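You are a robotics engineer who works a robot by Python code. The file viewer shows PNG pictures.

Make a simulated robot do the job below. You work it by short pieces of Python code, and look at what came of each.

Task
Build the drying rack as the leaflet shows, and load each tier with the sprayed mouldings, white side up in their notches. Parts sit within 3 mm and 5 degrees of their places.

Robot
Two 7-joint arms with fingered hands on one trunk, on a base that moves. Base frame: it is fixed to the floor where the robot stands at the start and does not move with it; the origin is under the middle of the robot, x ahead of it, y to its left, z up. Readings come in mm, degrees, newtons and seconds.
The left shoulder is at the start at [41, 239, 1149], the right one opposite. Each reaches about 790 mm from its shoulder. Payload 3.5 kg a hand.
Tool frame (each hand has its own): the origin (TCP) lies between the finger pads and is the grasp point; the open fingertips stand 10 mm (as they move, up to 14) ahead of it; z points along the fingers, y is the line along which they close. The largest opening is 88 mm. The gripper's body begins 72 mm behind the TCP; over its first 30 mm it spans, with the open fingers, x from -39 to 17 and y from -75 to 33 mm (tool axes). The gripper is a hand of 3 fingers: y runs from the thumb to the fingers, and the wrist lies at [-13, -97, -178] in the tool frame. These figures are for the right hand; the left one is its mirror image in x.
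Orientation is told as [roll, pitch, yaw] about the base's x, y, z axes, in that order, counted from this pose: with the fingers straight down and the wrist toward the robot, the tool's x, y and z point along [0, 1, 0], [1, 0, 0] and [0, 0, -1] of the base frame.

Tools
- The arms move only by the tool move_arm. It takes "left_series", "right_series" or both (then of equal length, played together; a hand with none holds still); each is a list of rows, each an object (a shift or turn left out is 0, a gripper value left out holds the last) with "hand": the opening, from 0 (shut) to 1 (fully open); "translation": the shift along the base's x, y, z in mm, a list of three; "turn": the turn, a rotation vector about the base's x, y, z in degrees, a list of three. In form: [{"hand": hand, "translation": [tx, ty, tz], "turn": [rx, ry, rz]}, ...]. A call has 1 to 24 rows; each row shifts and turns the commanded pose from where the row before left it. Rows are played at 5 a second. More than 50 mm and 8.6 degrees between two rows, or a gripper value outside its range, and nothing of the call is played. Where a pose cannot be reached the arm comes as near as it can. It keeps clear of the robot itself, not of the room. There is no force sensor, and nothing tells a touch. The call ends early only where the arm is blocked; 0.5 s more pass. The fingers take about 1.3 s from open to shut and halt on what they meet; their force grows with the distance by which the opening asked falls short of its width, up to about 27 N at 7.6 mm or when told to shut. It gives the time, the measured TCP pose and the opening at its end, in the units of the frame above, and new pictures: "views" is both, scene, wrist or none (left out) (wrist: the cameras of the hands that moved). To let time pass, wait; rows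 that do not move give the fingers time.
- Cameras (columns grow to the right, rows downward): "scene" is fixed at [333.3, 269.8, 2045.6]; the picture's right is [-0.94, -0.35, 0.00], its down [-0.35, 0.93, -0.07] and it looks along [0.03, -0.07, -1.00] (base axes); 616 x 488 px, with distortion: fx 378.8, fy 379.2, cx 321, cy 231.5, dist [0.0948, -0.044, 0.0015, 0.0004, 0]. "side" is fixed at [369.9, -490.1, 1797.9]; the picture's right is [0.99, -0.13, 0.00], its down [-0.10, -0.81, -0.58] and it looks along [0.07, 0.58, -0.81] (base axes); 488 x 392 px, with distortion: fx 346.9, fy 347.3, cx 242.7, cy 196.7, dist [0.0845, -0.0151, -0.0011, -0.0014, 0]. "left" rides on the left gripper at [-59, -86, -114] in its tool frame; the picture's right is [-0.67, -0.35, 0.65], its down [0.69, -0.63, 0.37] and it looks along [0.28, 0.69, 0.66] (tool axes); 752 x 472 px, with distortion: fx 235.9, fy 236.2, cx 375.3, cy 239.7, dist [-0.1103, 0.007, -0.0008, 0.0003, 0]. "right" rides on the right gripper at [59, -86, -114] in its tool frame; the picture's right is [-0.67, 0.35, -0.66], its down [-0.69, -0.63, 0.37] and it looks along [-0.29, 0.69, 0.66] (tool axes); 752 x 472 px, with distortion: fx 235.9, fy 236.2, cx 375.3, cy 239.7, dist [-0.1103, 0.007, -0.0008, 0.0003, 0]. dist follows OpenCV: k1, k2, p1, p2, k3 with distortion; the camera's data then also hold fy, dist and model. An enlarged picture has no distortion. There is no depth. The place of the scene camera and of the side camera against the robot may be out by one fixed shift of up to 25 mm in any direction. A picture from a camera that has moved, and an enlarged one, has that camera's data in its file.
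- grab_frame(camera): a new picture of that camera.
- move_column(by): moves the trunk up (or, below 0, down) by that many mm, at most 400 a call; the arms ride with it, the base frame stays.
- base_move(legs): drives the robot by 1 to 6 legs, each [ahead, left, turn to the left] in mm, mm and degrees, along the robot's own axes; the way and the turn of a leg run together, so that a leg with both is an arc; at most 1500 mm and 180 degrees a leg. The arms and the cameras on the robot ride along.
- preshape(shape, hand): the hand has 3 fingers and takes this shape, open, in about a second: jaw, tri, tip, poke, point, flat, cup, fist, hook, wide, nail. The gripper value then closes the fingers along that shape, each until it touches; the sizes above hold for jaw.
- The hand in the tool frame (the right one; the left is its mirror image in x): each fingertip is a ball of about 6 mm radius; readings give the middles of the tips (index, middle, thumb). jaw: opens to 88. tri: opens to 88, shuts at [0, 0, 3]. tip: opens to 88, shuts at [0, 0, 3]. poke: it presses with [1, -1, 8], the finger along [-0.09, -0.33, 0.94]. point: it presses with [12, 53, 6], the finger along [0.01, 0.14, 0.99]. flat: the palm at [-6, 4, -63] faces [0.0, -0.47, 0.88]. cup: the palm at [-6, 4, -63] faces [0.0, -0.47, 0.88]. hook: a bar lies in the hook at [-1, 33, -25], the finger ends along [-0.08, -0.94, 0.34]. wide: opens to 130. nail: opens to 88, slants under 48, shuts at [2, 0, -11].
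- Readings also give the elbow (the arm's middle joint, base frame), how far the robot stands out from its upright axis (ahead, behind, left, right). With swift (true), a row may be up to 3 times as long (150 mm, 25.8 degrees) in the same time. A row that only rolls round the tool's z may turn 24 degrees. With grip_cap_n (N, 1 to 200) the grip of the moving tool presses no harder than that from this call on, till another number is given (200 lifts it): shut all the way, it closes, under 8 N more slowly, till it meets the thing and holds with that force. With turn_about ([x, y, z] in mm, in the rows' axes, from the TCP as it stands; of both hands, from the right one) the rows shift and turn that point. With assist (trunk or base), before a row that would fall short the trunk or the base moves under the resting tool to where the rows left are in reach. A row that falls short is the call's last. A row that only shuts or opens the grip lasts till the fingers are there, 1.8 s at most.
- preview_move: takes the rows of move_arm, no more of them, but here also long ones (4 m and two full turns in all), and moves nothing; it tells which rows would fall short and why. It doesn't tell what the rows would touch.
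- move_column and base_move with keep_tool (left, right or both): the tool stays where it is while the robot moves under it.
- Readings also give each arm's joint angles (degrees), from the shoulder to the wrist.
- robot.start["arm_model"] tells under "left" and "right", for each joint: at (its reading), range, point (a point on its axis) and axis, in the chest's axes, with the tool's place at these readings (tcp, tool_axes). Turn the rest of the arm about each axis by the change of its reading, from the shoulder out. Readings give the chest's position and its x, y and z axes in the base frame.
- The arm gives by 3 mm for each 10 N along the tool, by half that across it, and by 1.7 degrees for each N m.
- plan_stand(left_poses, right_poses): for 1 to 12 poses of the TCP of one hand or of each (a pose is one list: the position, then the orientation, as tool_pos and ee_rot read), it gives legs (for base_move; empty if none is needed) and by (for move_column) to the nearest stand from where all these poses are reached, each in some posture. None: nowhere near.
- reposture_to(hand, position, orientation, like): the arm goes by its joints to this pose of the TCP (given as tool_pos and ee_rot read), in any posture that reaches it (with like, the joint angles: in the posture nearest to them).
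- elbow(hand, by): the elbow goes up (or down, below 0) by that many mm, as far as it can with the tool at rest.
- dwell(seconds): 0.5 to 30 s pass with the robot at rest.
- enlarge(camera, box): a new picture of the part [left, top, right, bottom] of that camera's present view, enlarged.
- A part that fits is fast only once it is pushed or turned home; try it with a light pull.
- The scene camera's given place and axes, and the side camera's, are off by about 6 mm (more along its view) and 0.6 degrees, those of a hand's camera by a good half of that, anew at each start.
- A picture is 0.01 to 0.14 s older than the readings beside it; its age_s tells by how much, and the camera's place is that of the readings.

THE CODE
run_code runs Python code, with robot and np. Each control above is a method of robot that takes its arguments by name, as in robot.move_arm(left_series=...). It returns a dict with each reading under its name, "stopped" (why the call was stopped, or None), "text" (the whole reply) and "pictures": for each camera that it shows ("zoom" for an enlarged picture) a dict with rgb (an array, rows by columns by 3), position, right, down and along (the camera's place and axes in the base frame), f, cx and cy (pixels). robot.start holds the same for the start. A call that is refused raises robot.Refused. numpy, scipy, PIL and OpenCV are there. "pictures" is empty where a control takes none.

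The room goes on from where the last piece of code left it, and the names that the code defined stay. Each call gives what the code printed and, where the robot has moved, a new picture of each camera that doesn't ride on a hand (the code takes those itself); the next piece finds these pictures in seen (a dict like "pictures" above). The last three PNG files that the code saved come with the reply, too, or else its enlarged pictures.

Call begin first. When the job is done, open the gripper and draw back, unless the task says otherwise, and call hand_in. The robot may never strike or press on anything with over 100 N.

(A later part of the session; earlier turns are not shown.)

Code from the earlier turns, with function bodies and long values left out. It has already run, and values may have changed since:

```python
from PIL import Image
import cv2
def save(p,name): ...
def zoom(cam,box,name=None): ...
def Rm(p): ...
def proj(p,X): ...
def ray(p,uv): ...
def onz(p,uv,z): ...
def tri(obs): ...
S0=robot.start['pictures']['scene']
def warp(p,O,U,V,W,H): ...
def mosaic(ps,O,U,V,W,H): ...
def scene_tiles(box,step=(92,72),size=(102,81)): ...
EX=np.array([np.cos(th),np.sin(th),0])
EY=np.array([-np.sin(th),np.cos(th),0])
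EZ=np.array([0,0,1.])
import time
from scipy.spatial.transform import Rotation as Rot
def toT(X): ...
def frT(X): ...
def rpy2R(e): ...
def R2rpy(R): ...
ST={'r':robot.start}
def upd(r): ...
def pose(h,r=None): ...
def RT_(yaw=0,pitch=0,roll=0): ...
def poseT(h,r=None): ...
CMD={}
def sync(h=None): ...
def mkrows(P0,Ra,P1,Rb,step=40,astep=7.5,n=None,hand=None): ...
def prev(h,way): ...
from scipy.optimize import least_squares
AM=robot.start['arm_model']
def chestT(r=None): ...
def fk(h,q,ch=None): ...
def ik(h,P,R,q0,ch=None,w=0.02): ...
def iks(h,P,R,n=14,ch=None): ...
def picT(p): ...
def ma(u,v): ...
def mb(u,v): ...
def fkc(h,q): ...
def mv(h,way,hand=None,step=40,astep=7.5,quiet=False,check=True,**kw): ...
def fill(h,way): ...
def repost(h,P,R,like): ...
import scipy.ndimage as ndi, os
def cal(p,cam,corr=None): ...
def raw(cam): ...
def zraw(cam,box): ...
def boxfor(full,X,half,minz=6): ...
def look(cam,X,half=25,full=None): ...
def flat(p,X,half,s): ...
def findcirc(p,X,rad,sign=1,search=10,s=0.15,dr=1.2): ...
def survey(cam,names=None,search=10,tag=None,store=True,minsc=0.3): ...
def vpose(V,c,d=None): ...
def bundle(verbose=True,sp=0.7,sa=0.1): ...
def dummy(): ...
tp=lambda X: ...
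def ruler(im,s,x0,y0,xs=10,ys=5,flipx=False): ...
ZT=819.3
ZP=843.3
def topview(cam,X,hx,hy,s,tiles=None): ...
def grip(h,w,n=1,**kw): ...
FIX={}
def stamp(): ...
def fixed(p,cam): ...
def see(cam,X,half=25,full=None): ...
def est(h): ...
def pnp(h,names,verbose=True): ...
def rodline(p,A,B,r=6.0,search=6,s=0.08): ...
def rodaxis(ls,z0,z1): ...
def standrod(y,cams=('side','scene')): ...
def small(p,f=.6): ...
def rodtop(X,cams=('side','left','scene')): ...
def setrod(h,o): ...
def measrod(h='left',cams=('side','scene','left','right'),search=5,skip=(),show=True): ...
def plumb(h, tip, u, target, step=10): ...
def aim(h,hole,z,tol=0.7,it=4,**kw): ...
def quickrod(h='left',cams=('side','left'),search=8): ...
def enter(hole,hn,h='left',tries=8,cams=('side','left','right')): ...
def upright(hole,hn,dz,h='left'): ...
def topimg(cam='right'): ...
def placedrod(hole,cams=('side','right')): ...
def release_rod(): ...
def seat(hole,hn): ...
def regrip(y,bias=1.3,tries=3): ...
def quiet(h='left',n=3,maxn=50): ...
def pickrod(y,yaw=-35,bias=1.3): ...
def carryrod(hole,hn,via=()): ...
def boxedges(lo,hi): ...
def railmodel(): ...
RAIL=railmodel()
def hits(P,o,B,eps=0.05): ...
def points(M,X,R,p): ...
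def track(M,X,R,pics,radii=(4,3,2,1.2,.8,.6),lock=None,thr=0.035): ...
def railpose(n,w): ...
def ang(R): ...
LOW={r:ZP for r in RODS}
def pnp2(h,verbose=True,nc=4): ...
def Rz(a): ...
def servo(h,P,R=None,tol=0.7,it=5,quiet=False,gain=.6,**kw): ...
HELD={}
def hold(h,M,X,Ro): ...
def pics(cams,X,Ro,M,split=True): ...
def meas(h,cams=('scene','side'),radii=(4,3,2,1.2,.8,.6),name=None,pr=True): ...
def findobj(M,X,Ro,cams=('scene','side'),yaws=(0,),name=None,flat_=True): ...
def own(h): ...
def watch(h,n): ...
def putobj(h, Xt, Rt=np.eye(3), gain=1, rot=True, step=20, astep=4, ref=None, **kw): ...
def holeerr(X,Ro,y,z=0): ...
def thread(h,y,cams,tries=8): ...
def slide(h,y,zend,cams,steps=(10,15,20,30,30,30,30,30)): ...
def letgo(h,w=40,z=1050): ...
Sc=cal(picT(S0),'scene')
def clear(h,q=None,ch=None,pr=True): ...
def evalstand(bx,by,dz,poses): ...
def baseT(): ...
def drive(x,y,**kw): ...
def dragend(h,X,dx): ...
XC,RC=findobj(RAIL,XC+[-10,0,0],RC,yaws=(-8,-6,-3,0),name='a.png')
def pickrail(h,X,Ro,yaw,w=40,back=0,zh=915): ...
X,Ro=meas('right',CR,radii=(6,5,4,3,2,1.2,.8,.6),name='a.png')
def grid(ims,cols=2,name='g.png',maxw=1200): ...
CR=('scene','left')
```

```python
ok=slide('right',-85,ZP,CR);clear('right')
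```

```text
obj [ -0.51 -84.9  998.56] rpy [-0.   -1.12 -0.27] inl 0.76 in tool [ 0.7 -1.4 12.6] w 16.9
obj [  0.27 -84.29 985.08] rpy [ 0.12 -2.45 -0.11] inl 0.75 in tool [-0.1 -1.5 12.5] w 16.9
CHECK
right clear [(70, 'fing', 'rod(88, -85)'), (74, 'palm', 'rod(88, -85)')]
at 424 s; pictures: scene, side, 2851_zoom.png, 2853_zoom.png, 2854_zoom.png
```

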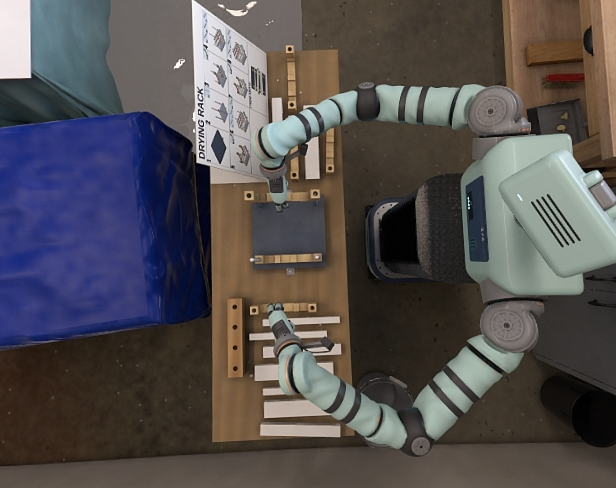

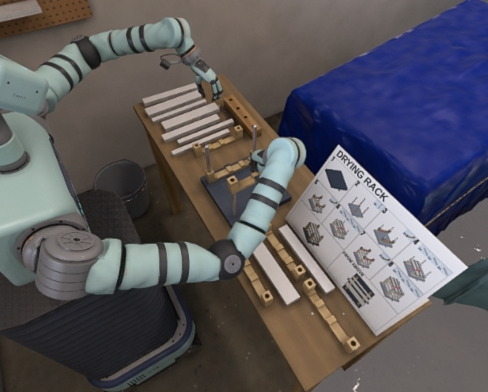

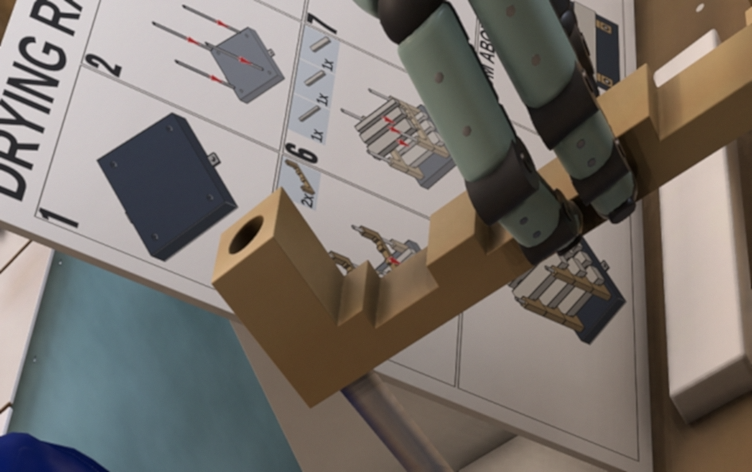

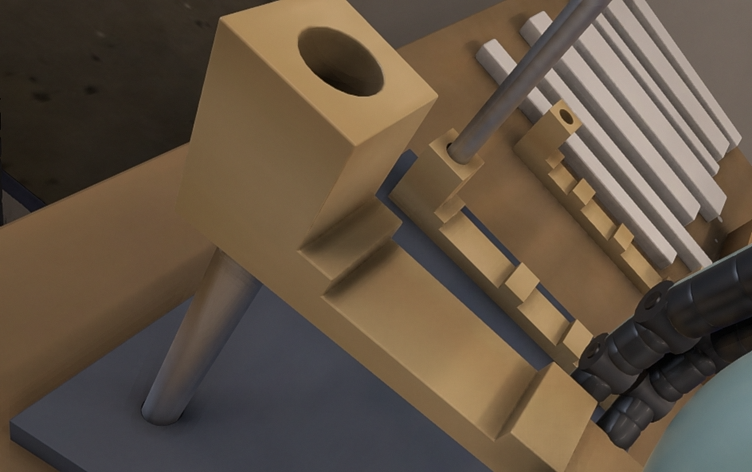

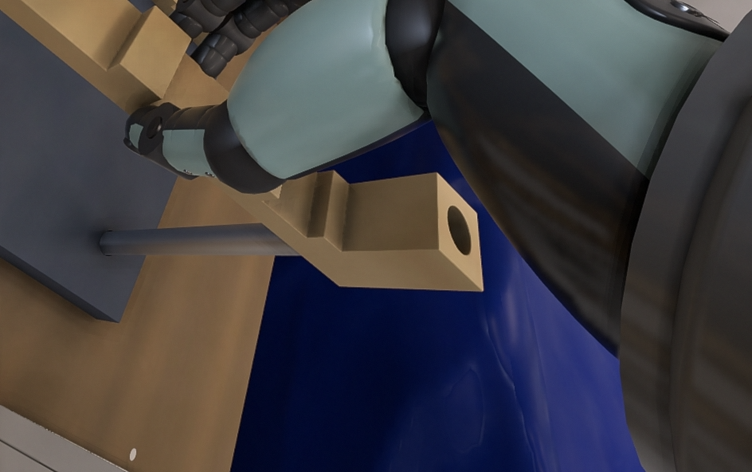

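```python
def slide(h,y,zend,cams,steps=(8,12,15,20,30,30,30,30,30)):
    dummy()
    M,x0,r0=HELD[h];x0=x0.copy();P,R=est(h);X=P+R@x0;a=ang(R@r0);tot=0
    for s in steps:
        P,R=est(h);Xn=P+R@x0;e=np.array([0,y])-Xn[:2]
        dz=-min(s,X[2]-(zend+3))
        if dz>-1.5:break
        c=-.7*a[1] if abs(a[1])>.6 else 0;c=float(np.clip(tot+c,-3.5,3.5)-tot);tot+=c
        if abs(a[1])>1.6:
            mv(h,(CMD[h][0],Rot.from_rotvec([0,c,0],degrees=True).as_matrix()@CMD[h][1]),quiet=True);c=0;dz=max(dz,-8)
        mv(h,(CMD[h][0]+np.r_[.5*e,dz],Rot.from_rotvec([0,c,0],degrees=True).as_matrix()@CMD[h][1]),step=7,quiet=True)
        X,Ro=meas(h,cams);a=ang(Ro)
        if abs(a[1])>2.8 or abs(HELD[h][1][2]-x0[2])>2.5: print('CHECK');return False
    if X[2]>zend+6: print('not down yet');return False
    mv(h,(CMD[h][0]+[0,0,zend-1.0-X[2]],None),step=3,quiet=True);X,Ro=meas(h,cams,name='a.png');return True
ok=slide('right',-85,ZP,CR);clear('right')
```

```text
obj [ -0.68 -85.09 976.81] rpy [ 0.18 -0.03  0.06] inl 0.77 in tool [ 0.4 -1.3 12.6] w 16.9
obj [ -0.79 -85.16 964.82] rpy [0.12 0.02 0.2 ] inl 0.77 in tool [-0.2 -1.3 12.3] w 16.9
obj [ -0.59 -85.46 951.01] rpy [0.03 0.01 0.02] inl 0.72 in tool [ 0.6 -1.4 12.5] w 16.9
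obj [ -0.75 -85.34 931.42] rpy [ 0.1  -0.04  0.  ] inl 0.73 in tool [ 0.3 -1.3 12.4] w 16.9
obj [ -0.74 -84.8  900.79] rpy [ 0.22 -0.01 -0.23] inl 0.75 in tool [ 0.2 -1.4 12.5] w 16.9
obj [ -0.24 -88.09 867.28] rpy [-4.89  0.68 -0.09] inl 0.29 in tool [-0.7 -4.3 13.8] w 14.0
obj [ -0.31 -89.35 849.24] rpy [-8.01  0.76 -0.39] inl 0.35 in tool [ 0.6 -5.9 12.5] w 5.8
obj [ -0.88 -89.7  846.95] rpy [-8.06  1.05 -0.42] inl 0.31 in tool [ 0.9 -6.1 12.2] w 4.8
obj [ -0.16 -90.38 842.87] rpy [-8.01  0.35 -0.32] inl 0.35 in tool [-0.1 -7.4 10.5] w 4.1
right clear [(47, 'wrist', 'rod(88, -85)'), (51, 'flange', 'rod(88, -85)')]
at 434 s; pictures: scene, side, z.png, a.png
```

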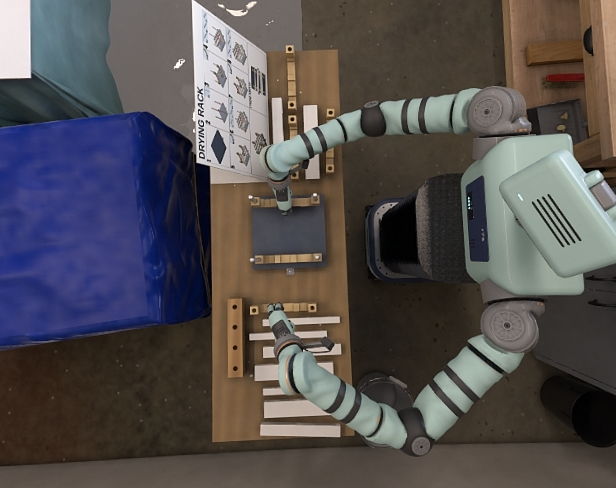

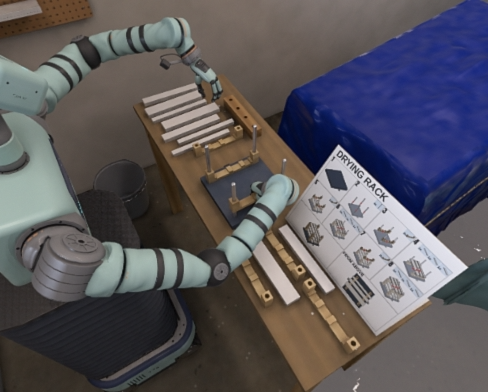

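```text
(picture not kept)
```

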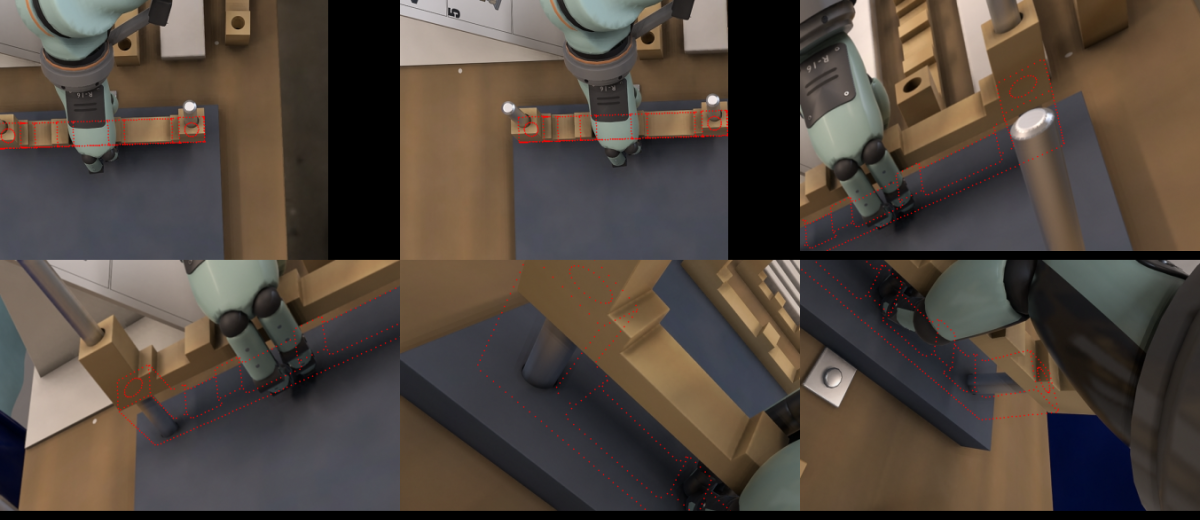

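```python
def searchz(y,zs,cams,name=None):
    ps=pics(cams,np.array([0,y,np.mean(zs)]),np.eye(3),RAIL);best=None
    for z in zs:
        o=track(RAIL,np.array([0,y,z],float),np.eye(3),ps,(4,3,2,1.2,.8,.6),lock=np.array([.3,.1,.5,.3,.3,.01]))
        if best is None or o[2]['inl']>best[2]['inl']:best=o
    X,Ro,inf=best;print('found',X.round(2),'rpy',ang(Ro).round(2),'inl %.2f'%inf['inl'])
    if name: grid(inf['vis'],3,name,1400)
    return X,Ro
X,Ro=searchz(-85,np.arange(862,900,5),('scene','left','right'),'a.png')
print(est('right')[0],CMD['right'][0],ST['r']['right_fingertips'])
grid([see('left',[0,-85,870],40),see('right',[0,-85,870],40)],2,'b.png')
```

```text
found [  0.63 -84.27 885.29] rpy [ 0.94 -1.53 -0.03] inl 0.59
[ -0.22 -83.13 853.54] [  1.75 -83.68 852.35] [[7.0, 4.3, 2.6], [-7.0, 3.5, 0.7], [1.2, -4.5, 0.9]]
at 434 s; pictures: a.png, b.png
```

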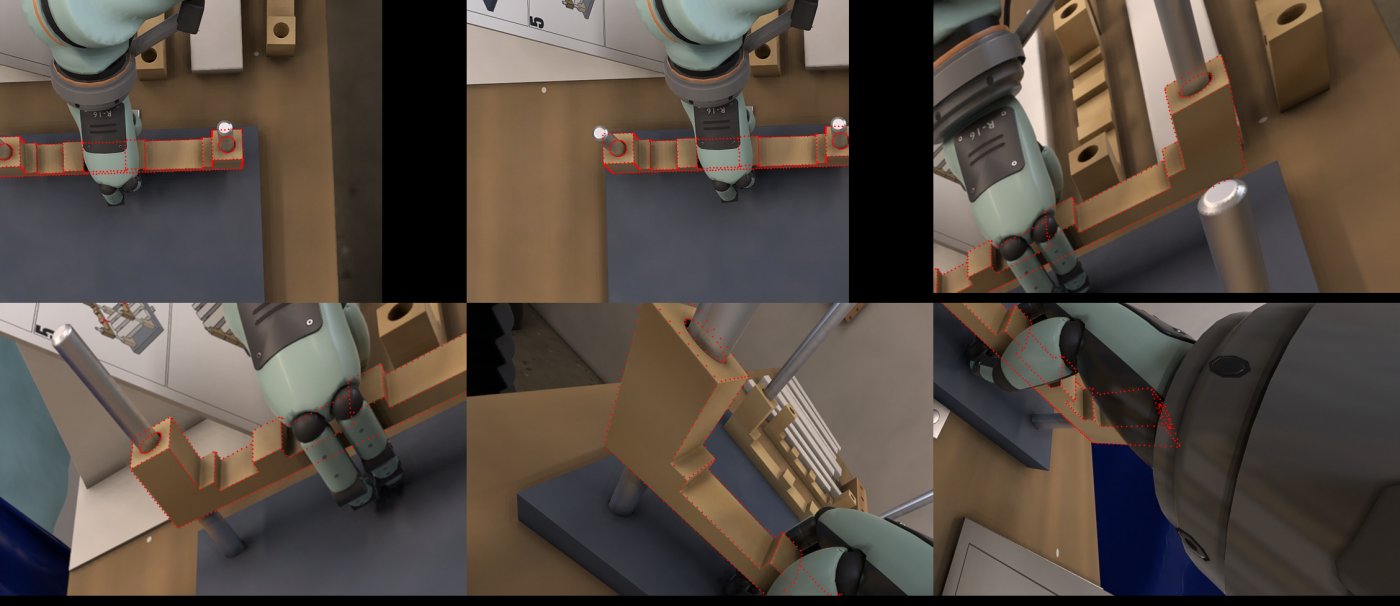

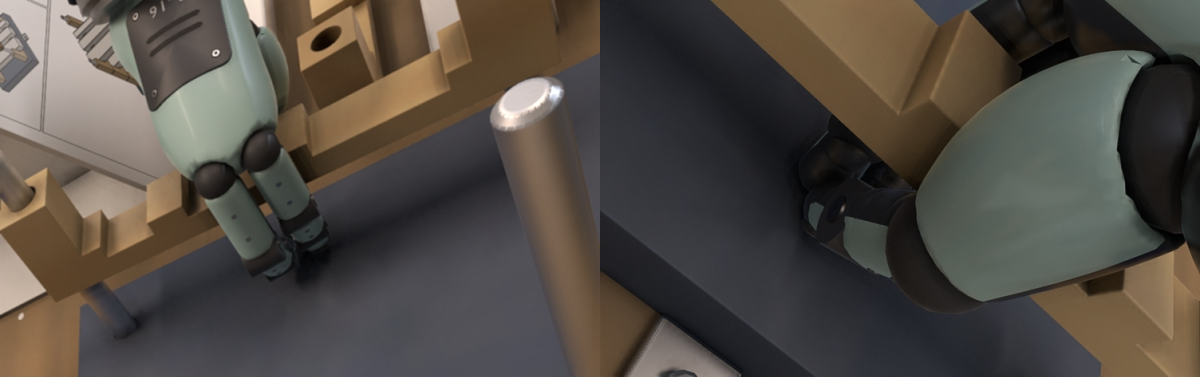

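```python
dummy()
mv('right',(CMD['right'][0]+[0,-2,3],None),quiet=True)
for w in(12,22,32,42): grip('right',w,2)
X,Ro=searchz(-85,[ZP,865,885],('scene','left'))
```

```text
right width 12.6 [[7.3, 12.2, 3.1], [-7.7, 12.5, 2.5], [0.1, -11.5, 1.4]]
right width 22.9 [[7.8, 16.2, 3.4], [-6.4, 17.1, 3.2], [0.1, -17.6, 0.9]]
right width 32.0 [[7.3, 22.4, 3.0], [-7.4, 20.8, 3.4], [-0.8, -22.8, 2.2]]
right width 40.8 [[6.9, 27.2, 3.4], [-6.4, 27.0, 2.9], [0.4, -26.9, 2.4]]
found [  0.5  -84.2  885.58] rpy [ 0.82 -1.38 -0.06] inl 0.69
at 438 s; pictures: scene, side, z.png
```

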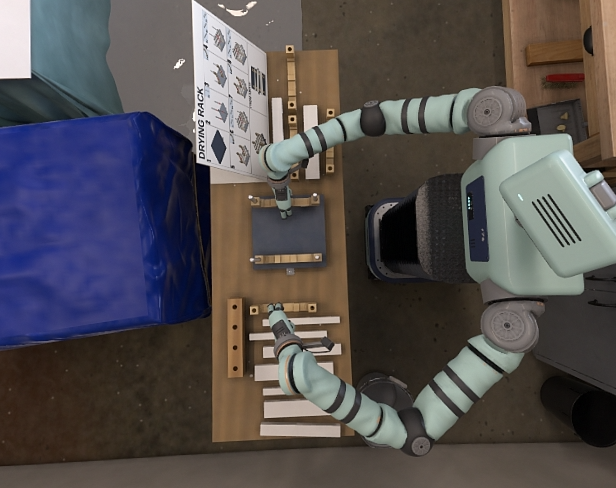

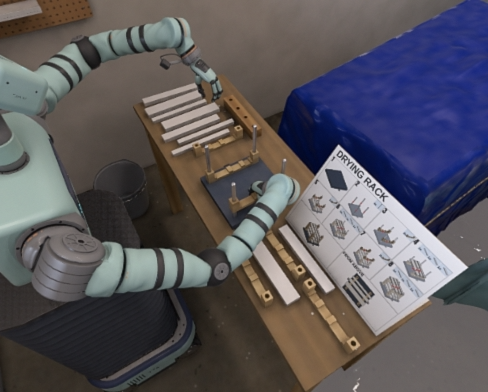

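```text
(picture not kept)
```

```python
dummy()
Ry=lambda a:Rot.from_rotvec([0,a,0],degrees=True).as_matrix()
Pg=X+[0.8,1.0,11.5];R=Ry(-1.4)@RT_(90)
mv('right',(Pg,R),step=12,quiet=True);servo('right',Pg,R)
grip('right',30,2);grip('right',0,5,grip_cap_n=8);hold('right',RAIL,X,Ro)
X,Ro=meas('right',CR)
mv('right',(CMD['right'][0]+[0,0,3.5],Ry(1.4)@CMD['right'][1]),quiet=True)
X,Ro=meas('right',CR)
```

```text
servo right [  1.1 -83.6 897.2] err [-0.2 -0.4  0.2] cmd- [ 0.1 -0.2 -0.6] rot [ 0.19 -0.33 -0.31] n 1
right width 29.9 [[6.5, 21.1, 3.0], [-6.4, 20.4, 3.0], [-0.6, -22.3, 3.3]]
right width 18.7 [[7.2, 14.5, 4.4], [-8.1, 15.1, 3.2], [-0.4, -17.3, 2.8]]
obj [  0.54 -84.17 884.66] rpy [ 0.01 -0.84 -0.05] inl 0.71 in tool [ 0.4 -0.8 12.9] w 18.7
obj [  0.59 -84.24 887.31] rpy [ 0.04 -0.37 -0.06] inl 0.70 in tool [ 0.4 -0.9 12.7] w 18.6
at 443 s; pictures: scene, side, z.png
```

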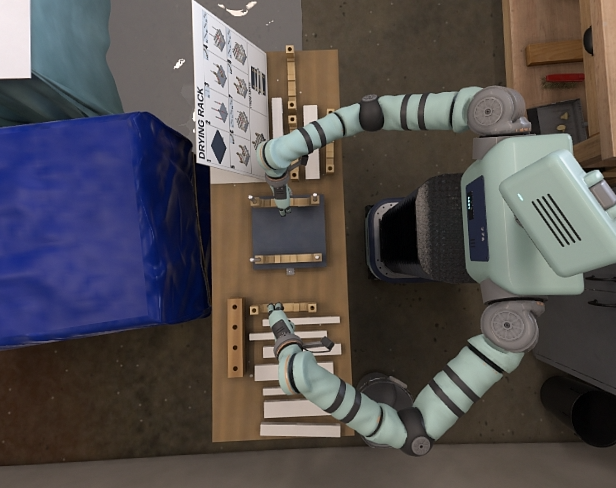

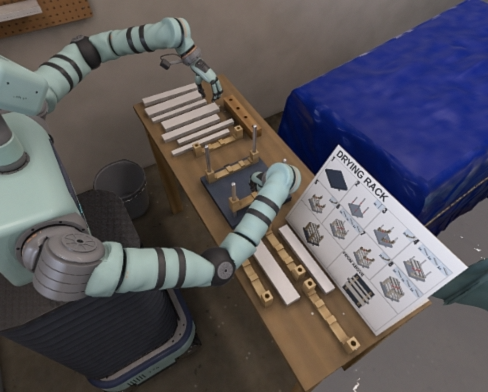

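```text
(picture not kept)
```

```python
def slide(h,y,zend,cams=('scene',),step=7,maxn=30):
    dummy()
    M,x0,r0=HELD[h];x0=x0.copy();P,R=est(h);X=P+R@x0;Ro=R@r0;tot=0;log=[];lag=0;off0=X[2]-CMD[h][0][2]
    for k in range(maxn):
        a=ang(Ro);eng=1013.3-X[2];m=X+Ro@[0,0,min(eng,50)/2];e=np.array([0,y])-m[:2];de=np.where(np.abs(e)>.4,np.sign(e)*.45,0)
        if X[2]<zend+.6 and abs(a[1])<.5: break
        c=-.8*a[1] if abs(a[1])>.45 else 0;c=float(np.clip(tot+c,-4,4)-tot);tot+=c
        dz=-min(step,X[2]-zend+1.2)
        if (abs(a[1])>1.15 and eng>30 and lag>1.5) or lag>4: dz=lag+1.5;log.append('UP')
        elif abs(a[1])>1.3: dz=0
        z0=X[2]
        mv(h,(CMD[h][0]+np.r_[de,dz],Ry(c)@CMD[h][1]),step=7,quiet=True,check=False)
        X,Ro=meas(h,cams,pr=False,radii=(5,4,3,2,1.2,.8,.6));lag=max(0,lag+(X[2]-z0)-dz)*.8 if dz<=0 else 0
        log.append('%.0f(%.1f,%.1f|%.1f)'%(X[2],X[0],X[1]-y,ang(Ro)[1]))
        if ST['inl']<.45 or abs(HELD[h][1][2]-x0[2])>2.5: print(' '.join(log),'CHECK',ST['inl'],HELD[h][1]);return False
    print(' '.join(log));print('obj',X,ang(Ro),HELD[h][1]);return X[2]<zend+.6
def meas(h,cams=('scene','side'),radii=(4,3,2,1.2,.8,.6),name=None,pr=True):
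    cams=list(cams)
    if h not in cams: cams.append(h)
    if not(h in FIX and FIX[h][0]==stamp()): pnp2(h,False)
    M,x,r=HELD[h];P,R=est(h);X=P+R@x;Ro=R@r
    ps=pics(cams,X,Ro,M);X,Ro,inf=track(M,X,Ro,ps,radii);hold(h,M,X,Ro);ST['vis']=inf['vis'];ST['inl']=inf['inl']
    if pr: print('obj',X.round(2),'rpy',ang(Ro).round(2),'inl %.2f'%inf['inl'],'in tool',HELD[h][1].round(1),'w',ST['r'][h+'_gripper_width'])
    if name: grid(inf['vis'],3 if len(ps) in(5,6) else 4,name)
    return X,Ro
t=time.time(); ok=slide('right',-85,ZP); print(ok, time.time()-t)
```

```text
881(-0.3,0.6|0.2) 873(-0.3,0.8|-0.1) 867(0.5,0.7|-0.2) 861(-0.1,0.2|0.9) 854(-0.4,-0.4|0.4) 847(-0.4,0.6|0.1) 843(-0.6,-0.2|0.0)
obj [ -0.65 -85.16 843.21] [-0.01  0.04  0.31] [ 0.06 -0.84 12.07]
True 109.82052659988403
at 448 s; pictures: scene, side, z.png
```

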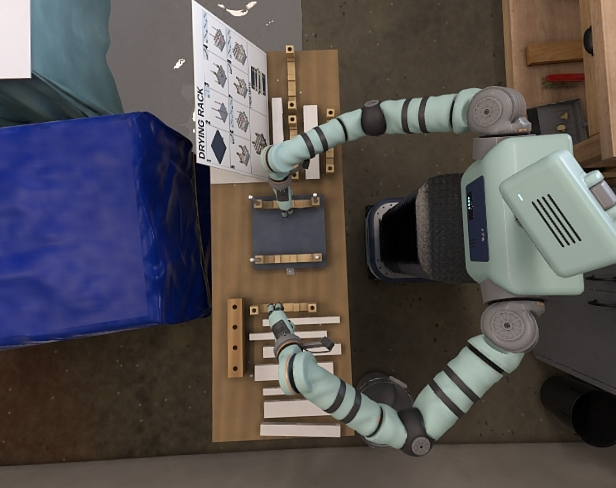

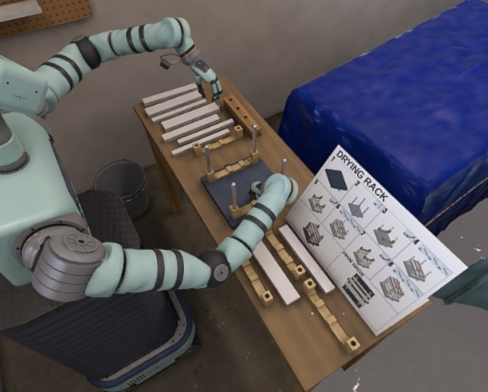

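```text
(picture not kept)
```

```python
mv('right',(CMD['right'][0]+[0,0,0.8],None),quiet=True)
letgo('right',z=1060);LOW[(88,-85)]=LOW[(-88,-85)]=ZP+50
mv('right',([-230,-400,1060],RT_(50)));clear('right')
mv('left',([-150,20,1090],RT_(-40)));clear('left')
X,Ro=findobj(RAIL,np.array([0,-85,ZP]),np.eye(3),flat_=False)
def mould(w,L=240,T=18,rb=2.0): return dict(kind='m',hs=np.array([L/2,w/2,T/2]),rb=rb,w=w)
def frommos(m,z=837.3):  # point of the first mosaics -> present frame
    uv=proj(S0,m@np.array([EX,EY,EZ])+np.array([465,228,0.]));return onz(Sc,uv,z)[0]
MO={}
for n,w,a,b in [('N1',20,ma(804,377),ma(807,856)),('N2',20,ma(722,293),ma(724,772)),('M1',32,ma(627,377),ma(631,858)),('W1',45,ma(506,324),ma(509,805)),('N3',20,ma(396,374),ma(400,855)),('W2',45,ma(292,379),ma(296,860)),('M2',32,ma(182,355),ma(159,834)),('WR',45,mb(423,713),mb(904,711)),('MR',32,mb(477,498),mb(959,496))]:
    A_,B_=frommos(a),frommos(b);u=A_-B_;X=(A_+B_)/2;X[2]=ZT+9;print(n,end=' ')
    X,Ro=findobj(mould(w),X,Rz(np.degrees(np.arctan2(u[1],u[0]))),name='a.png' if n=='WR' else None);MO[n]=[mould(w),X,Ro]
```

```text
right width 38.7 [[8.5, 26.7, 3.5], [-8.8, 25.6, 3.9], [0.1, -27.5, 3.5]]
right at [-232.1 -401.7 1060.6] err [-2.1 -1.7  0.6] rot [-0.2 -0.5 -0.2] w 38.7 elb [-536. -515. 1093.] q [  -8.   68.   39.  118.  138. -109.    5.]
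right clear [(292, 'fing', 'rod(-88, -85)'), (326, 'palm', 'rod(-88, -85)')]
left at [-146.4   17.9 1090.6] err [ 3.6 -2.1  0.6] rot [ 0.2 -0.1 -0.1] w 26.0 elb [-222.  376. 1229.] q [ 89.  49. -61. 124.  95. -90.  82.]
left clear [(106, 'fing', 'rod(-88, -85)'), (117, 'fing', 'rod(-88, 85)')]
found [ -0.7  -85.21 843.43] rpy [0.16 0.05 0.26] inl 0.82
N1 found [-29.83 279.9  826.67] rpy [0.06 0.03 0.06] inl 0.64
N2 found [ 12.35 321.42 826.58] rpy [ 0.04 -0.02 -0.21] inl 0.66
M1 found [-30.01 367.55 830.02] rpy [ 0.02 -0.01  0.04] inl 0.72
W1 found [ -3.35 427.43 829.29] rpy [ 0.07 -0.27 -0.02] inl 0.73
N3 found [-26.98 483.46 826.7 ] rpy [0.04 0.03 0.14] inl 0.49
W2 found [-29.97 533.66 829.87] rpy [ 0.06 -0.01  0.01] inl 0.79
M2 found [-17.31 595.7  829.83] rpy [ 0.01 -0.23 -3.43] inl 0.66
WR found [ -81.75 -285.82  829.72] rpy [ 0.01 -0.24 89.99] inl 0.94
MR found [  24.87 -313.4   829.78] rpy [ 0.01 -0.03 89.98] inl 0.79
at 458 s; pictures: scene, side, a.png
```

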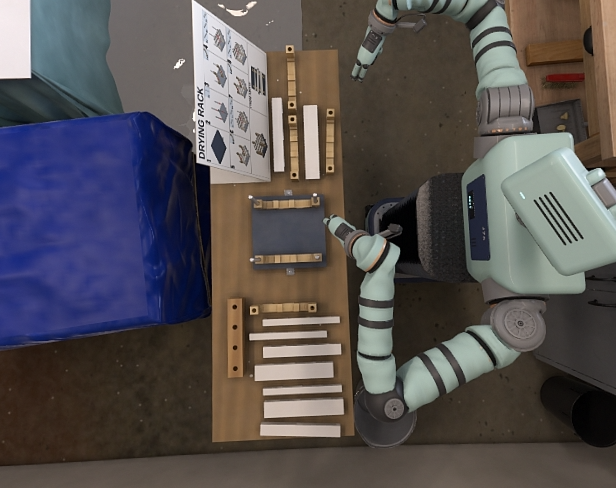

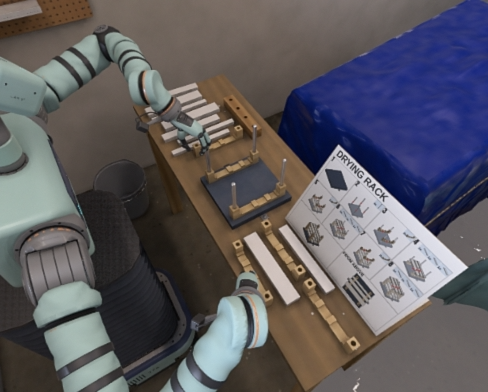

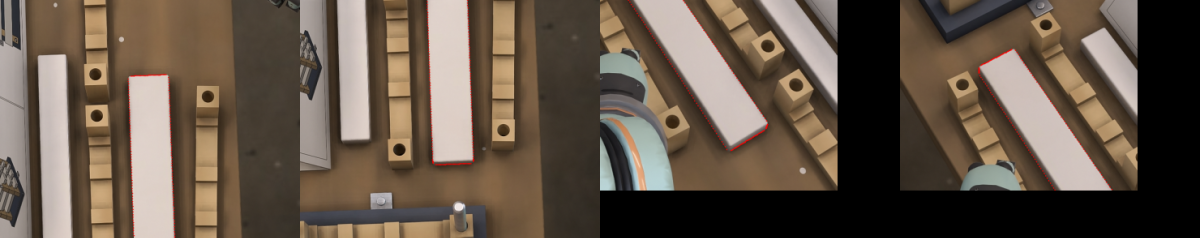

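```python
def fitdims(M,X,R,ps):
    M=dict(M);M['hs']=M['hs'].copy();X=X.copy()
    for p in ps:
        if 'g' not in p:p['g']=np.log(ndi.gaussian_filter(p['rgb'].astype(np.float32),(1,1,0))+15)
    for rad in (4,3,2,1.5,1,.8,.6):
        Pl=[];N=[];Dd=[]
        for p in ps:
            P,T=points(M,X,R,p);Pw=P@R.T+X;Tw=T@R.T;v=Pw-p['position'];n=np.cross(Tw,v);n/=np.linalg.norm(n,axis=1)[:,None]
            uv=proj(p,Pw);h,w=p['rgb'].shape[:2];k=(uv[:,0]>8)&(uv[:,0]<w-8)&(uv[:,1]>8)&(uv[:,1]<h-8);P,Pw,Tw,n=P[k],Pw[k],Tw[k],n[k]
            if not len(P):continue
            ss=np.arange(-rad,rad+.01,.1);q=proj(p,(Pw[:,None]+ss[None,:,None]*n[:,None]).reshape(-1,3))
            pr=np.stack([ndi.map_coordinates(p['g'][:,:,c],[q[:,1],q[:,0]],order=1,mode='nearest').reshape(len(P),-1) for c in range(3)],2)
            G=np.linalg.norm(ndi.gaussian_filter1d(pr,1.5,axis=1,order=1,mode='nearest'),axis=2)*10;j=G.argmax(1);ok=G.max(1)>.1
            E=Pw+ss[j][:,None]*n;n2=np.cross(Tw,E-p['position']);n2/=np.linalg.norm(n2,axis=1)[:,None];Pl.append(P[ok]);N.append(n2[ok]);Dd.append((n2*E).sum(1)[ok])
        Pl,N,Dd=map(np.concatenate,(Pl,N,Dd))
        f=lambda d:((((Pl+np.sign(Pl)*d[:3])@(Rz(d[3])@R).T+X+d[4:])*N).sum(1)-Dd)
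        s=least_squares(f,np.zeros(7),loss='cauchy',f_scale=max(.15,rad/5));d=s.x;M['hs']+=d[:3];R=Rz(d[3])@R;X+=d[4:]
    print('dims',(2*M['hs']).round(2),'X',X.round(2),'bottom',round(X[2]-M['hs'][2],2),'inl',round((np.abs(s.fun)<.3).mean(),2));return M,X,R
mv('left',[([-120,200,1060],RT_(-60)),([-100,400,960],RT_(-80))],quiet=True);clear('left')
for n in('N1','M1','WR','MR'):
    M,X,R=MO[n];ps=pics(('scene','side','left') if n[1]!='R' else ('scene','side','right'),X,R,M)
    for rb in(1.5,3): print(n,rb,end=' ');fitdims(mould(M['w'],rb=rb),X,R,ps)
grid([see('left',[-150,281,828],22),see('left',[-150,368,828],30)],2,'a.png')
```

```text
left clear [(245, 'fing', 'rod(-88, 85)'), (269, 'palm', 'rod(-88, 85)')]
N1 1.5 dims [239.96  17.65  17.94] X [-29.92 280.83 826.73] bottom 817.76 inl 0.87
N1 3 dims [240.09  17.84  19.52] X [-29.88 280.8  826.8 ] bottom 817.04 inl 0.79
M1 1.5 dims [239.79  27.57  23.02] X [-29.97 369.92 827.16] bottom 815.65 inl 0.93
M1 3 dims [239.83  27.87  24.45] X [-29.82 369.95 827.12] bottom 814.89 inl 0.93
WR 1.5 dims [239.7   45.2   17.74] X [ -81.73 -285.86  829.36] bottom 820.49 inl 0.96
WR 3 dims [239.93  45.34  19.65] X [ -81.7  -285.9   829.28] bottom 819.46 inl 0.95
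MR 1.5 dims [239.69  32.07  18.63] X [  24.83 -313.4   829.26] bottom 819.94 inl 0.93
MR 3 dims [240.11  32.35  20.12] X [  24.85 -313.41  829.26] bottom 819.2 inl 0.94
at 460 s; pictures: scene, side, a.png
```

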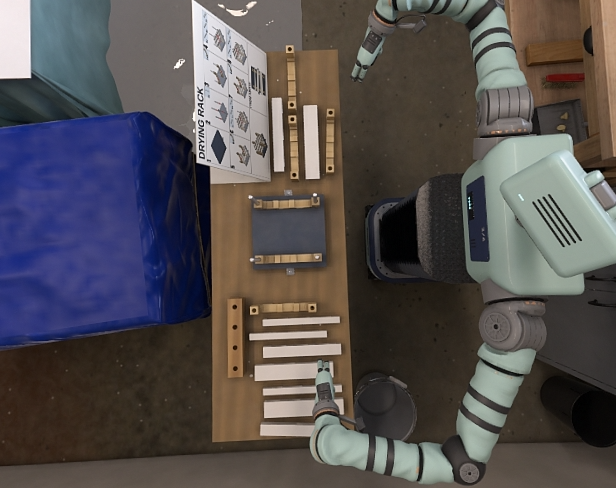

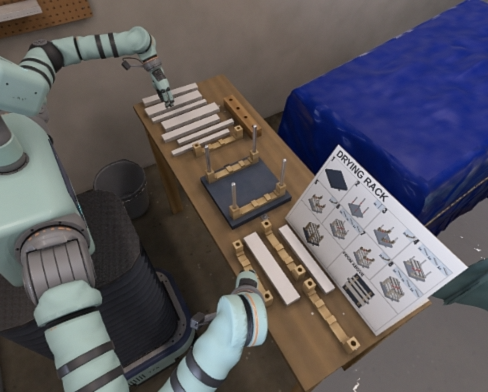

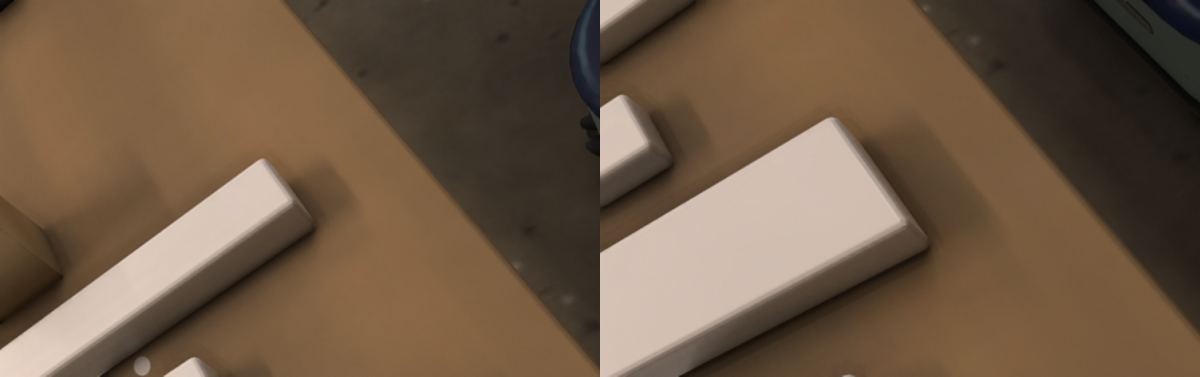

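```python
dummy()
def ike(h,P,R,q0,ez,ch=None):
    rg=np.array(AM[h]['range'])
    def f(q):
        p,r,pts=fk(h,q,ch);return np.r_[p-P,3*Rot.from_matrix(r@R.T).as_rotvec(degrees=True),.05*(pts[3][2]-ez)]
    s=least_squares(f,q0,bounds=(rg[:,0],rg[:,1]),max_nfev=80);return s.x,np.linalg.norm(s.fun[:6]),np.min(np.minimum(s.x-rg[:,0],rg[:,1]-s.x))
for h,P in [('right',[-45,0,871]),('right',[11,0,871]),('right',[11,-12,871]),('right',[55,0,868]),('left',[55,0,868]),('left',[55,-15,868])]:
    for ez in(1050,1100,1150,1200):
        q,e,m=ike(h,np.array(P,float),RT_(0),np.array([73,39,-69,100,74,-113,126.]),ez);pts=fk(h,q)[2]
        print(h,P,pts[3].round(),pts[4].round(),pts[5].round(),'e%.0f m%.0f'%(e,m),end=' ');clear(h,q)
```

```text
right [-45, 0, 871] [-243. -282. 1050.] [-194. -200. 1040.] [-142.  -13. 1049.] e0 m48 right clear [(19, 'wrist', 'rod(-88, -85)'), (20, 'cam', 'rod(-88, 85)')]
right [-45, 0, 871] [-221. -284. 1100.] [-178. -202. 1077.] [-142.  -13. 1049.] e0 m50 right clear [(19, 'wrist', 'rod(-88, -85)'), (20, 'cam', 'rod(-88, 85)')]
right [-45, 0, 871] [-206. -274. 1150.] [-166. -194. 1115.] [-142.  -13. 1049.] e0 m50 right clear [(19, 'wrist', 'rod(-88, -85)'), (20, 'cam', 'rod(-88, 85)')]
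right [-45, 0, 871] [-198. -251. 1200.] [-161. -177. 1152.] [-142.  -13. 1049.] e0 m42 right clear [(19, 'wrist', 'rod(-88, -85)'), (20, 'cam', 'rod(-88, 85)')]
right [11, 0, 871] [-239. -256. 1050.] [-175. -185. 1040.] [ -86.  -13. 1049.] e0 m43 right clear [(-11, 'fore2', 'rod(-88, -85)'), (-7, 'cam', 'rod(-88, 85)')]
right [11, 0, 871] [-217. -263. 1100.] [-158. -191. 1078.] [ -86.  -13. 1049.] e0 m48 right clear [(-7, 'cam', 'rod(-88, 85)'), (-4, 'fore2', 'rod(-88, -85)')]
right [11, 0, 871] [-203. -255. 1150.] [-148. -184. 1116.] [ -86.  -13. 1049.] e0 m50 right clear [(-7, 'cam', 'rod(-88, 85)'), (6, 'fore2', 'rod(-88, -85)')]
right [11, 0, 871] [-197. -230. 1200.] [-143. -166. 1154.] [ -86.  -13. 1049.] e0 m40 right clear [(-7, 'cam', 'rod(-88, 85)'), (15, 'fore2', 'rod(-88, -85)')]
right [11, -12, 871] [-240. -267. 1050.] [-176. -197. 1040.] [ -86.  -25. 1049.] e0 m45 right clear [(-14, 'fore2', 'rod(-88, -85)'), (4, 'cam', 'rod(-88, 85)')]
right [11, -12, 871] [-219. -274. 1100.] [-159. -202. 1078.] [ -86.  -25. 1049.] e0 m50 right clear [(-7, 'fore2', 'rod(-88, -85)'), (4, 'cam', 'rod(-88, 85)')]
right [11, -12, 871] [-205. -266. 1150.] [-149. -196. 1116.] [ -86.  -25. 1049.] e0 m52 right clear [(1, 'fore2', 'rod(-88, -85)'), (4, 'cam', 'rod(-88, 85)')]
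right [11, -12, 871] [-198. -242. 1200.] [-143. -178. 1154.] [ -86.  -25. 1049.] e0 m40 right clear [(4, 'cam', 'rod(-88, 85)'), (8, 'fore2', 'rod(-88, -85)')]
right [55, 0, 868] [-237. -224. 1050.] [-162. -165. 1037.] [ -42.  -13. 1046.] e0 m37 right clear [(-26, 'fore2', 'rod(-88, -85)'), (26, 'cam', 'rod(-88, 85)')]
right [55, 0, 868] [-215. -236. 1100.] [-144. -175. 1077.] [ -42.  -13. 1046.] e0 m43 right clear [(-10, 'fore2', 'rod(-88, -85)'), (26, 'cam', 'rod(-88, 85)')]
right [55, 0, 868] [-202. -228. 1150.] [-134. -169. 1117.] [ -42.  -13. 1046.] e0 m45 right clear [(6, 'fore2', 'rod(-88, -85)'), (26, 'cam', 'rod(-88, 85)')]
right [55, 0, 868] [-198. -198. 1200.] [-131. -145. 1157.] [ -42.  -13. 1046.] e0 m33 right clear [(20, 'fore2', 'rod(-88, -85)'), (26, 'cam', 'rod(-88, 85)')]
left [55, 0, 868] [-236.  224. 1050.] [-162.  166. 1036.] [ -42.   13. 1046.] e0 m33 left clear [(-26, 'fore2', 'rod(-88, 85)'), (26, 'cam', 'rod(-88, -85)')]
left [55, 0, 868] [-213.  237. 1100.] [-143.  176. 1077.] [ -42.   13. 1046.] e0 m40 left clear [(-10, 'fore2', 'rod(-88, 85)'), (26, 'cam', 'rod(-88, -85)')]
left [55, 0, 868] [-200.  229. 1150.] [-132.  169. 1117.] [ -42.   13. 1046.] e0 m41 left clear [(6, 'fore2', 'rod(-88, 85)'), (26, 'cam', 'rod(-88, -85)')]
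left [55, 0, 868] [-199.  198. 1200.] [-131.  144. 1158.] [ -42.   13. 1046.] e0 m31 left clear [(20, 'fore2', 'rod(-88, 85)'), (26, 'cam', 'rod(-88, -85)')]
left [55, -15, 868] [-238.  207. 1050.] [-164.  149. 1036.] [ -42.   -2. 1046.] e0 m30 left clear [(-22, 'fore2', 'rod(-88, 85)'), (22, 'cam', 'rod(-88, -85)')]
left [55, -15, 868] [-214.  221. 1100.] [-143.  161. 1077.] [ -42.   -2. 1046.] e0 m37 left clear [(-7, 'fore2', 'rod(-88, 85)'), (22, 'cam', 'rod(-88, -85)')]
left [55, -15, 868] [-202.  213. 1150.] [-133.  153. 1118.] [ -42.   -2. 1046.] e0 m39 left clear [(11, 'fore2', 'rod(-88, 85)'), (22, 'cam', 'rod(-88, -85)')]
left [55, -15, 868] [-202.  180. 1200.] [-134.  126. 1159.] [ -42.   -2. 1046.] e0 m28 left clear [(22, 'cam', 'rod(-88, -85)'), (29, 'fore2', 'rod(-88, 85)')]
at 460 s; pictures: z.png
```

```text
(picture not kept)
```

```python
for n in MO:
    w=MO[n][0]['w'];T=17 if w==20 else 20;MO[n][0]=mould(w,T=T,rb=2.5);MO[n][1][2]=ZT+T/2
def pickm(h,n,yaw,extra=8,back=1.5,depth=3,zh=900,off=0,pitch=0,refind=True):
    M,X,Ro=MO[n];w=M['w'];a=ang(Ro)[2];a=(a+90-yaw+90)%180-90+yaw;R=RT_(a,pitch)
    Pg=X-RT_(a)[:,1]*back+RT_(a)[:,0]*off;Pg[2]=ZT+2*M['hs'][2]-depth
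    grip(h,w+extra,2)
    mv(h,(np.r_[Pg[:2],max(zh,CMD[h][0][2])],R),quiet=True)
    mv(h,(np.r_[Pg[:2],862],R),step=25,quiet=True);servo(h,np.r_[Pg[:2],858],R,tol=.8,it=4);clear(h)
    P=est(h)[0];mv(h,(CMD[h][0]+[0,0,847-P[2]],None),step=8,quiet=True);servo(h,np.r_[Pg[:2],847],R,tol=1,it=2,quiet=True)
    P=est(h)[0];mv(h,(CMD[h][0]+[0,0,Pg[2]+.5-P[2]],None),step=6,quiet=True);servo(h,Pg,R,tol=1.0,it=3);clear(h)
    grip(h,0,6,grip_cap_n=8);hold(h,M,X,Ro)
    mv(h,(CMD[h][0]+[0,0,10],None),step=5,quiet=True)
mv('left',[([-100,330,1060],RT_(-65)),([0,250,1060],RT_(-55))],quiet=True)
mv('right',([-120,-300,1000],RT_(10)),quiet=True)
pickm('right','WR',0)
X,Ro=meas('right',('scene',),name='a.png')
```

```text
right width 52.5 [[8.3, 31.5, 2.2], [-7.9, 31.6, 3.5], [0.2, -33.1, 2.7]]
servo right [ -83.  -285.4  858.1] err [0.2 0.4 0.1] cmd- [ 0.5  0.2 -1.6] rot [-0.52 -0.18 -0.37] n 4
right clear [(94, 'fing', 'leaflet'), (131, 'cam', 'rod(-88, -85)')]
servo right [ -83.1 -284.8  837.3] err [0.1 1.  1. ] cmd- [ 1.1  0.2 -0.2] rot [-0.49 -0.15 -0.38] n 1
right clear [(85, 'fing', 'leaflet'), (126, 'palm', 'leaflet')]
right width 40.3 [[6.6, 25.4, 2.9], [-8.4, 25.7, 3.3], [0.5, -26.1, 1.7]]
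obj [ -83.17 -285.08  838.77] rpy [ 0.55 -0.6  89.51] inl 0.83 in tool [-0.9 -0.3  8.2] w 40.3
at 477 s; pictures: scene, side, a.png
```

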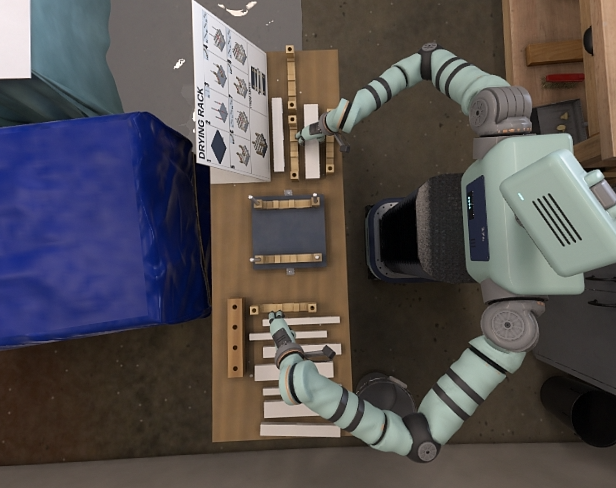

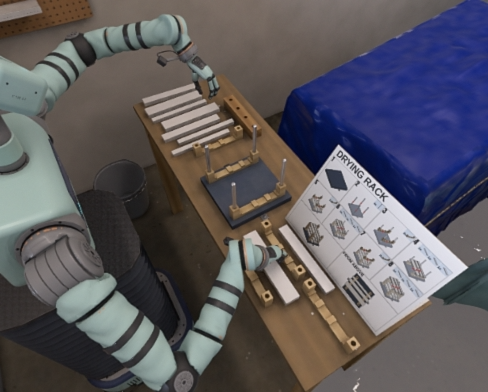

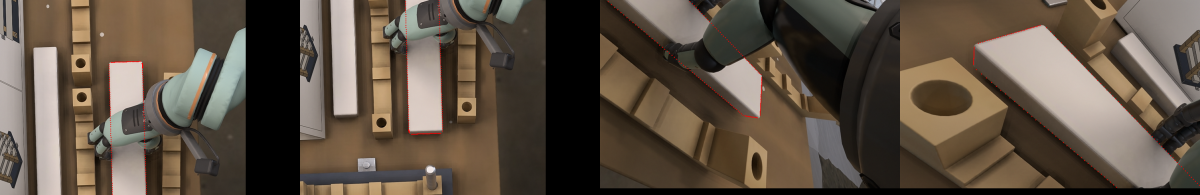

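```python
upd(robot.dwell(seconds=5));X,Ro=meas('right',('scene',))
mv('right',(np.r_[CMD['right'][0][:2],1062],None),step=20,quiet=True)
R90=Rz(90)
putobj('right',[-45.3,0,1052],R90,step=20);clear('right');X,Ro=meas('right',('scene','left'));print(toT(ST['r']['right_elbow']))
putobj('right',[-45.3,0,960],R90,step=20);clear('right');X,Ro=meas('right',('scene','left'))
P,R=est('right');im,_=topview('scene',P+[-70,40,110],60,70,.25);print(P)
grid([im,see('left',P+[-70,40,110],60)],2,'a.png')
```

```text
obj [ -83.42 -285.47  838.38] rpy [ 0.73  1.29 90.39] inl 0.81 in tool [-1.1 -0.5  8.5] w 39.3
right clear [(112, 'fing', 'rod(-88, -85)'), (116, 'fing', 'rod(88, -85)')]
obj [ -43.39    0.5  1050.46] rpy [ 0.49 -3.71 89.99] inl 0.81 in tool [-0.  -0.4  9.1] w 38.7
[-213.54 -275.66 1134.5 ]
right clear [(59, 'cam', 'rod(-88, 85)'), (65, 'flange', 'rod(-88, -85)')]
obj [-49.08   1.08 958.97] rpy [-1.09  0.61 89.6 ] inl 0.79 in tool [-0.2 -0.9  9.2] w 39.2
[-48.38   1.68 968.2 ]
Traceback (most recent call last):
  File "code75", line 8, in <module>
    grid([im,see('left',P+[-70,40,110],60)],2,'a.png')
    ~~~~^^^^^^^^^^^^^^^^^^^^^^^^^^^^^^^^^^^^^^^^^^^^^^
  File "code64", line 4, in grid
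    h=max(i.shape[0] for i in ims);w=max(i.shape[1] for i in ims);cols=min(cols,len(ims))
  File "code64", line 4, in <genexpr>
    h=max(i.shape[0] for i in ims);w=max(i.shape[1] for i in ims);cols=min(cols,len(ims))
          ^^^^^^^
AttributeError: 'NoneType' object has no attribute 'shape'
at 490 s; pictures: scene, side, 3707_zoom.png, 3708_zoom.png, 3710_zoom.png
```

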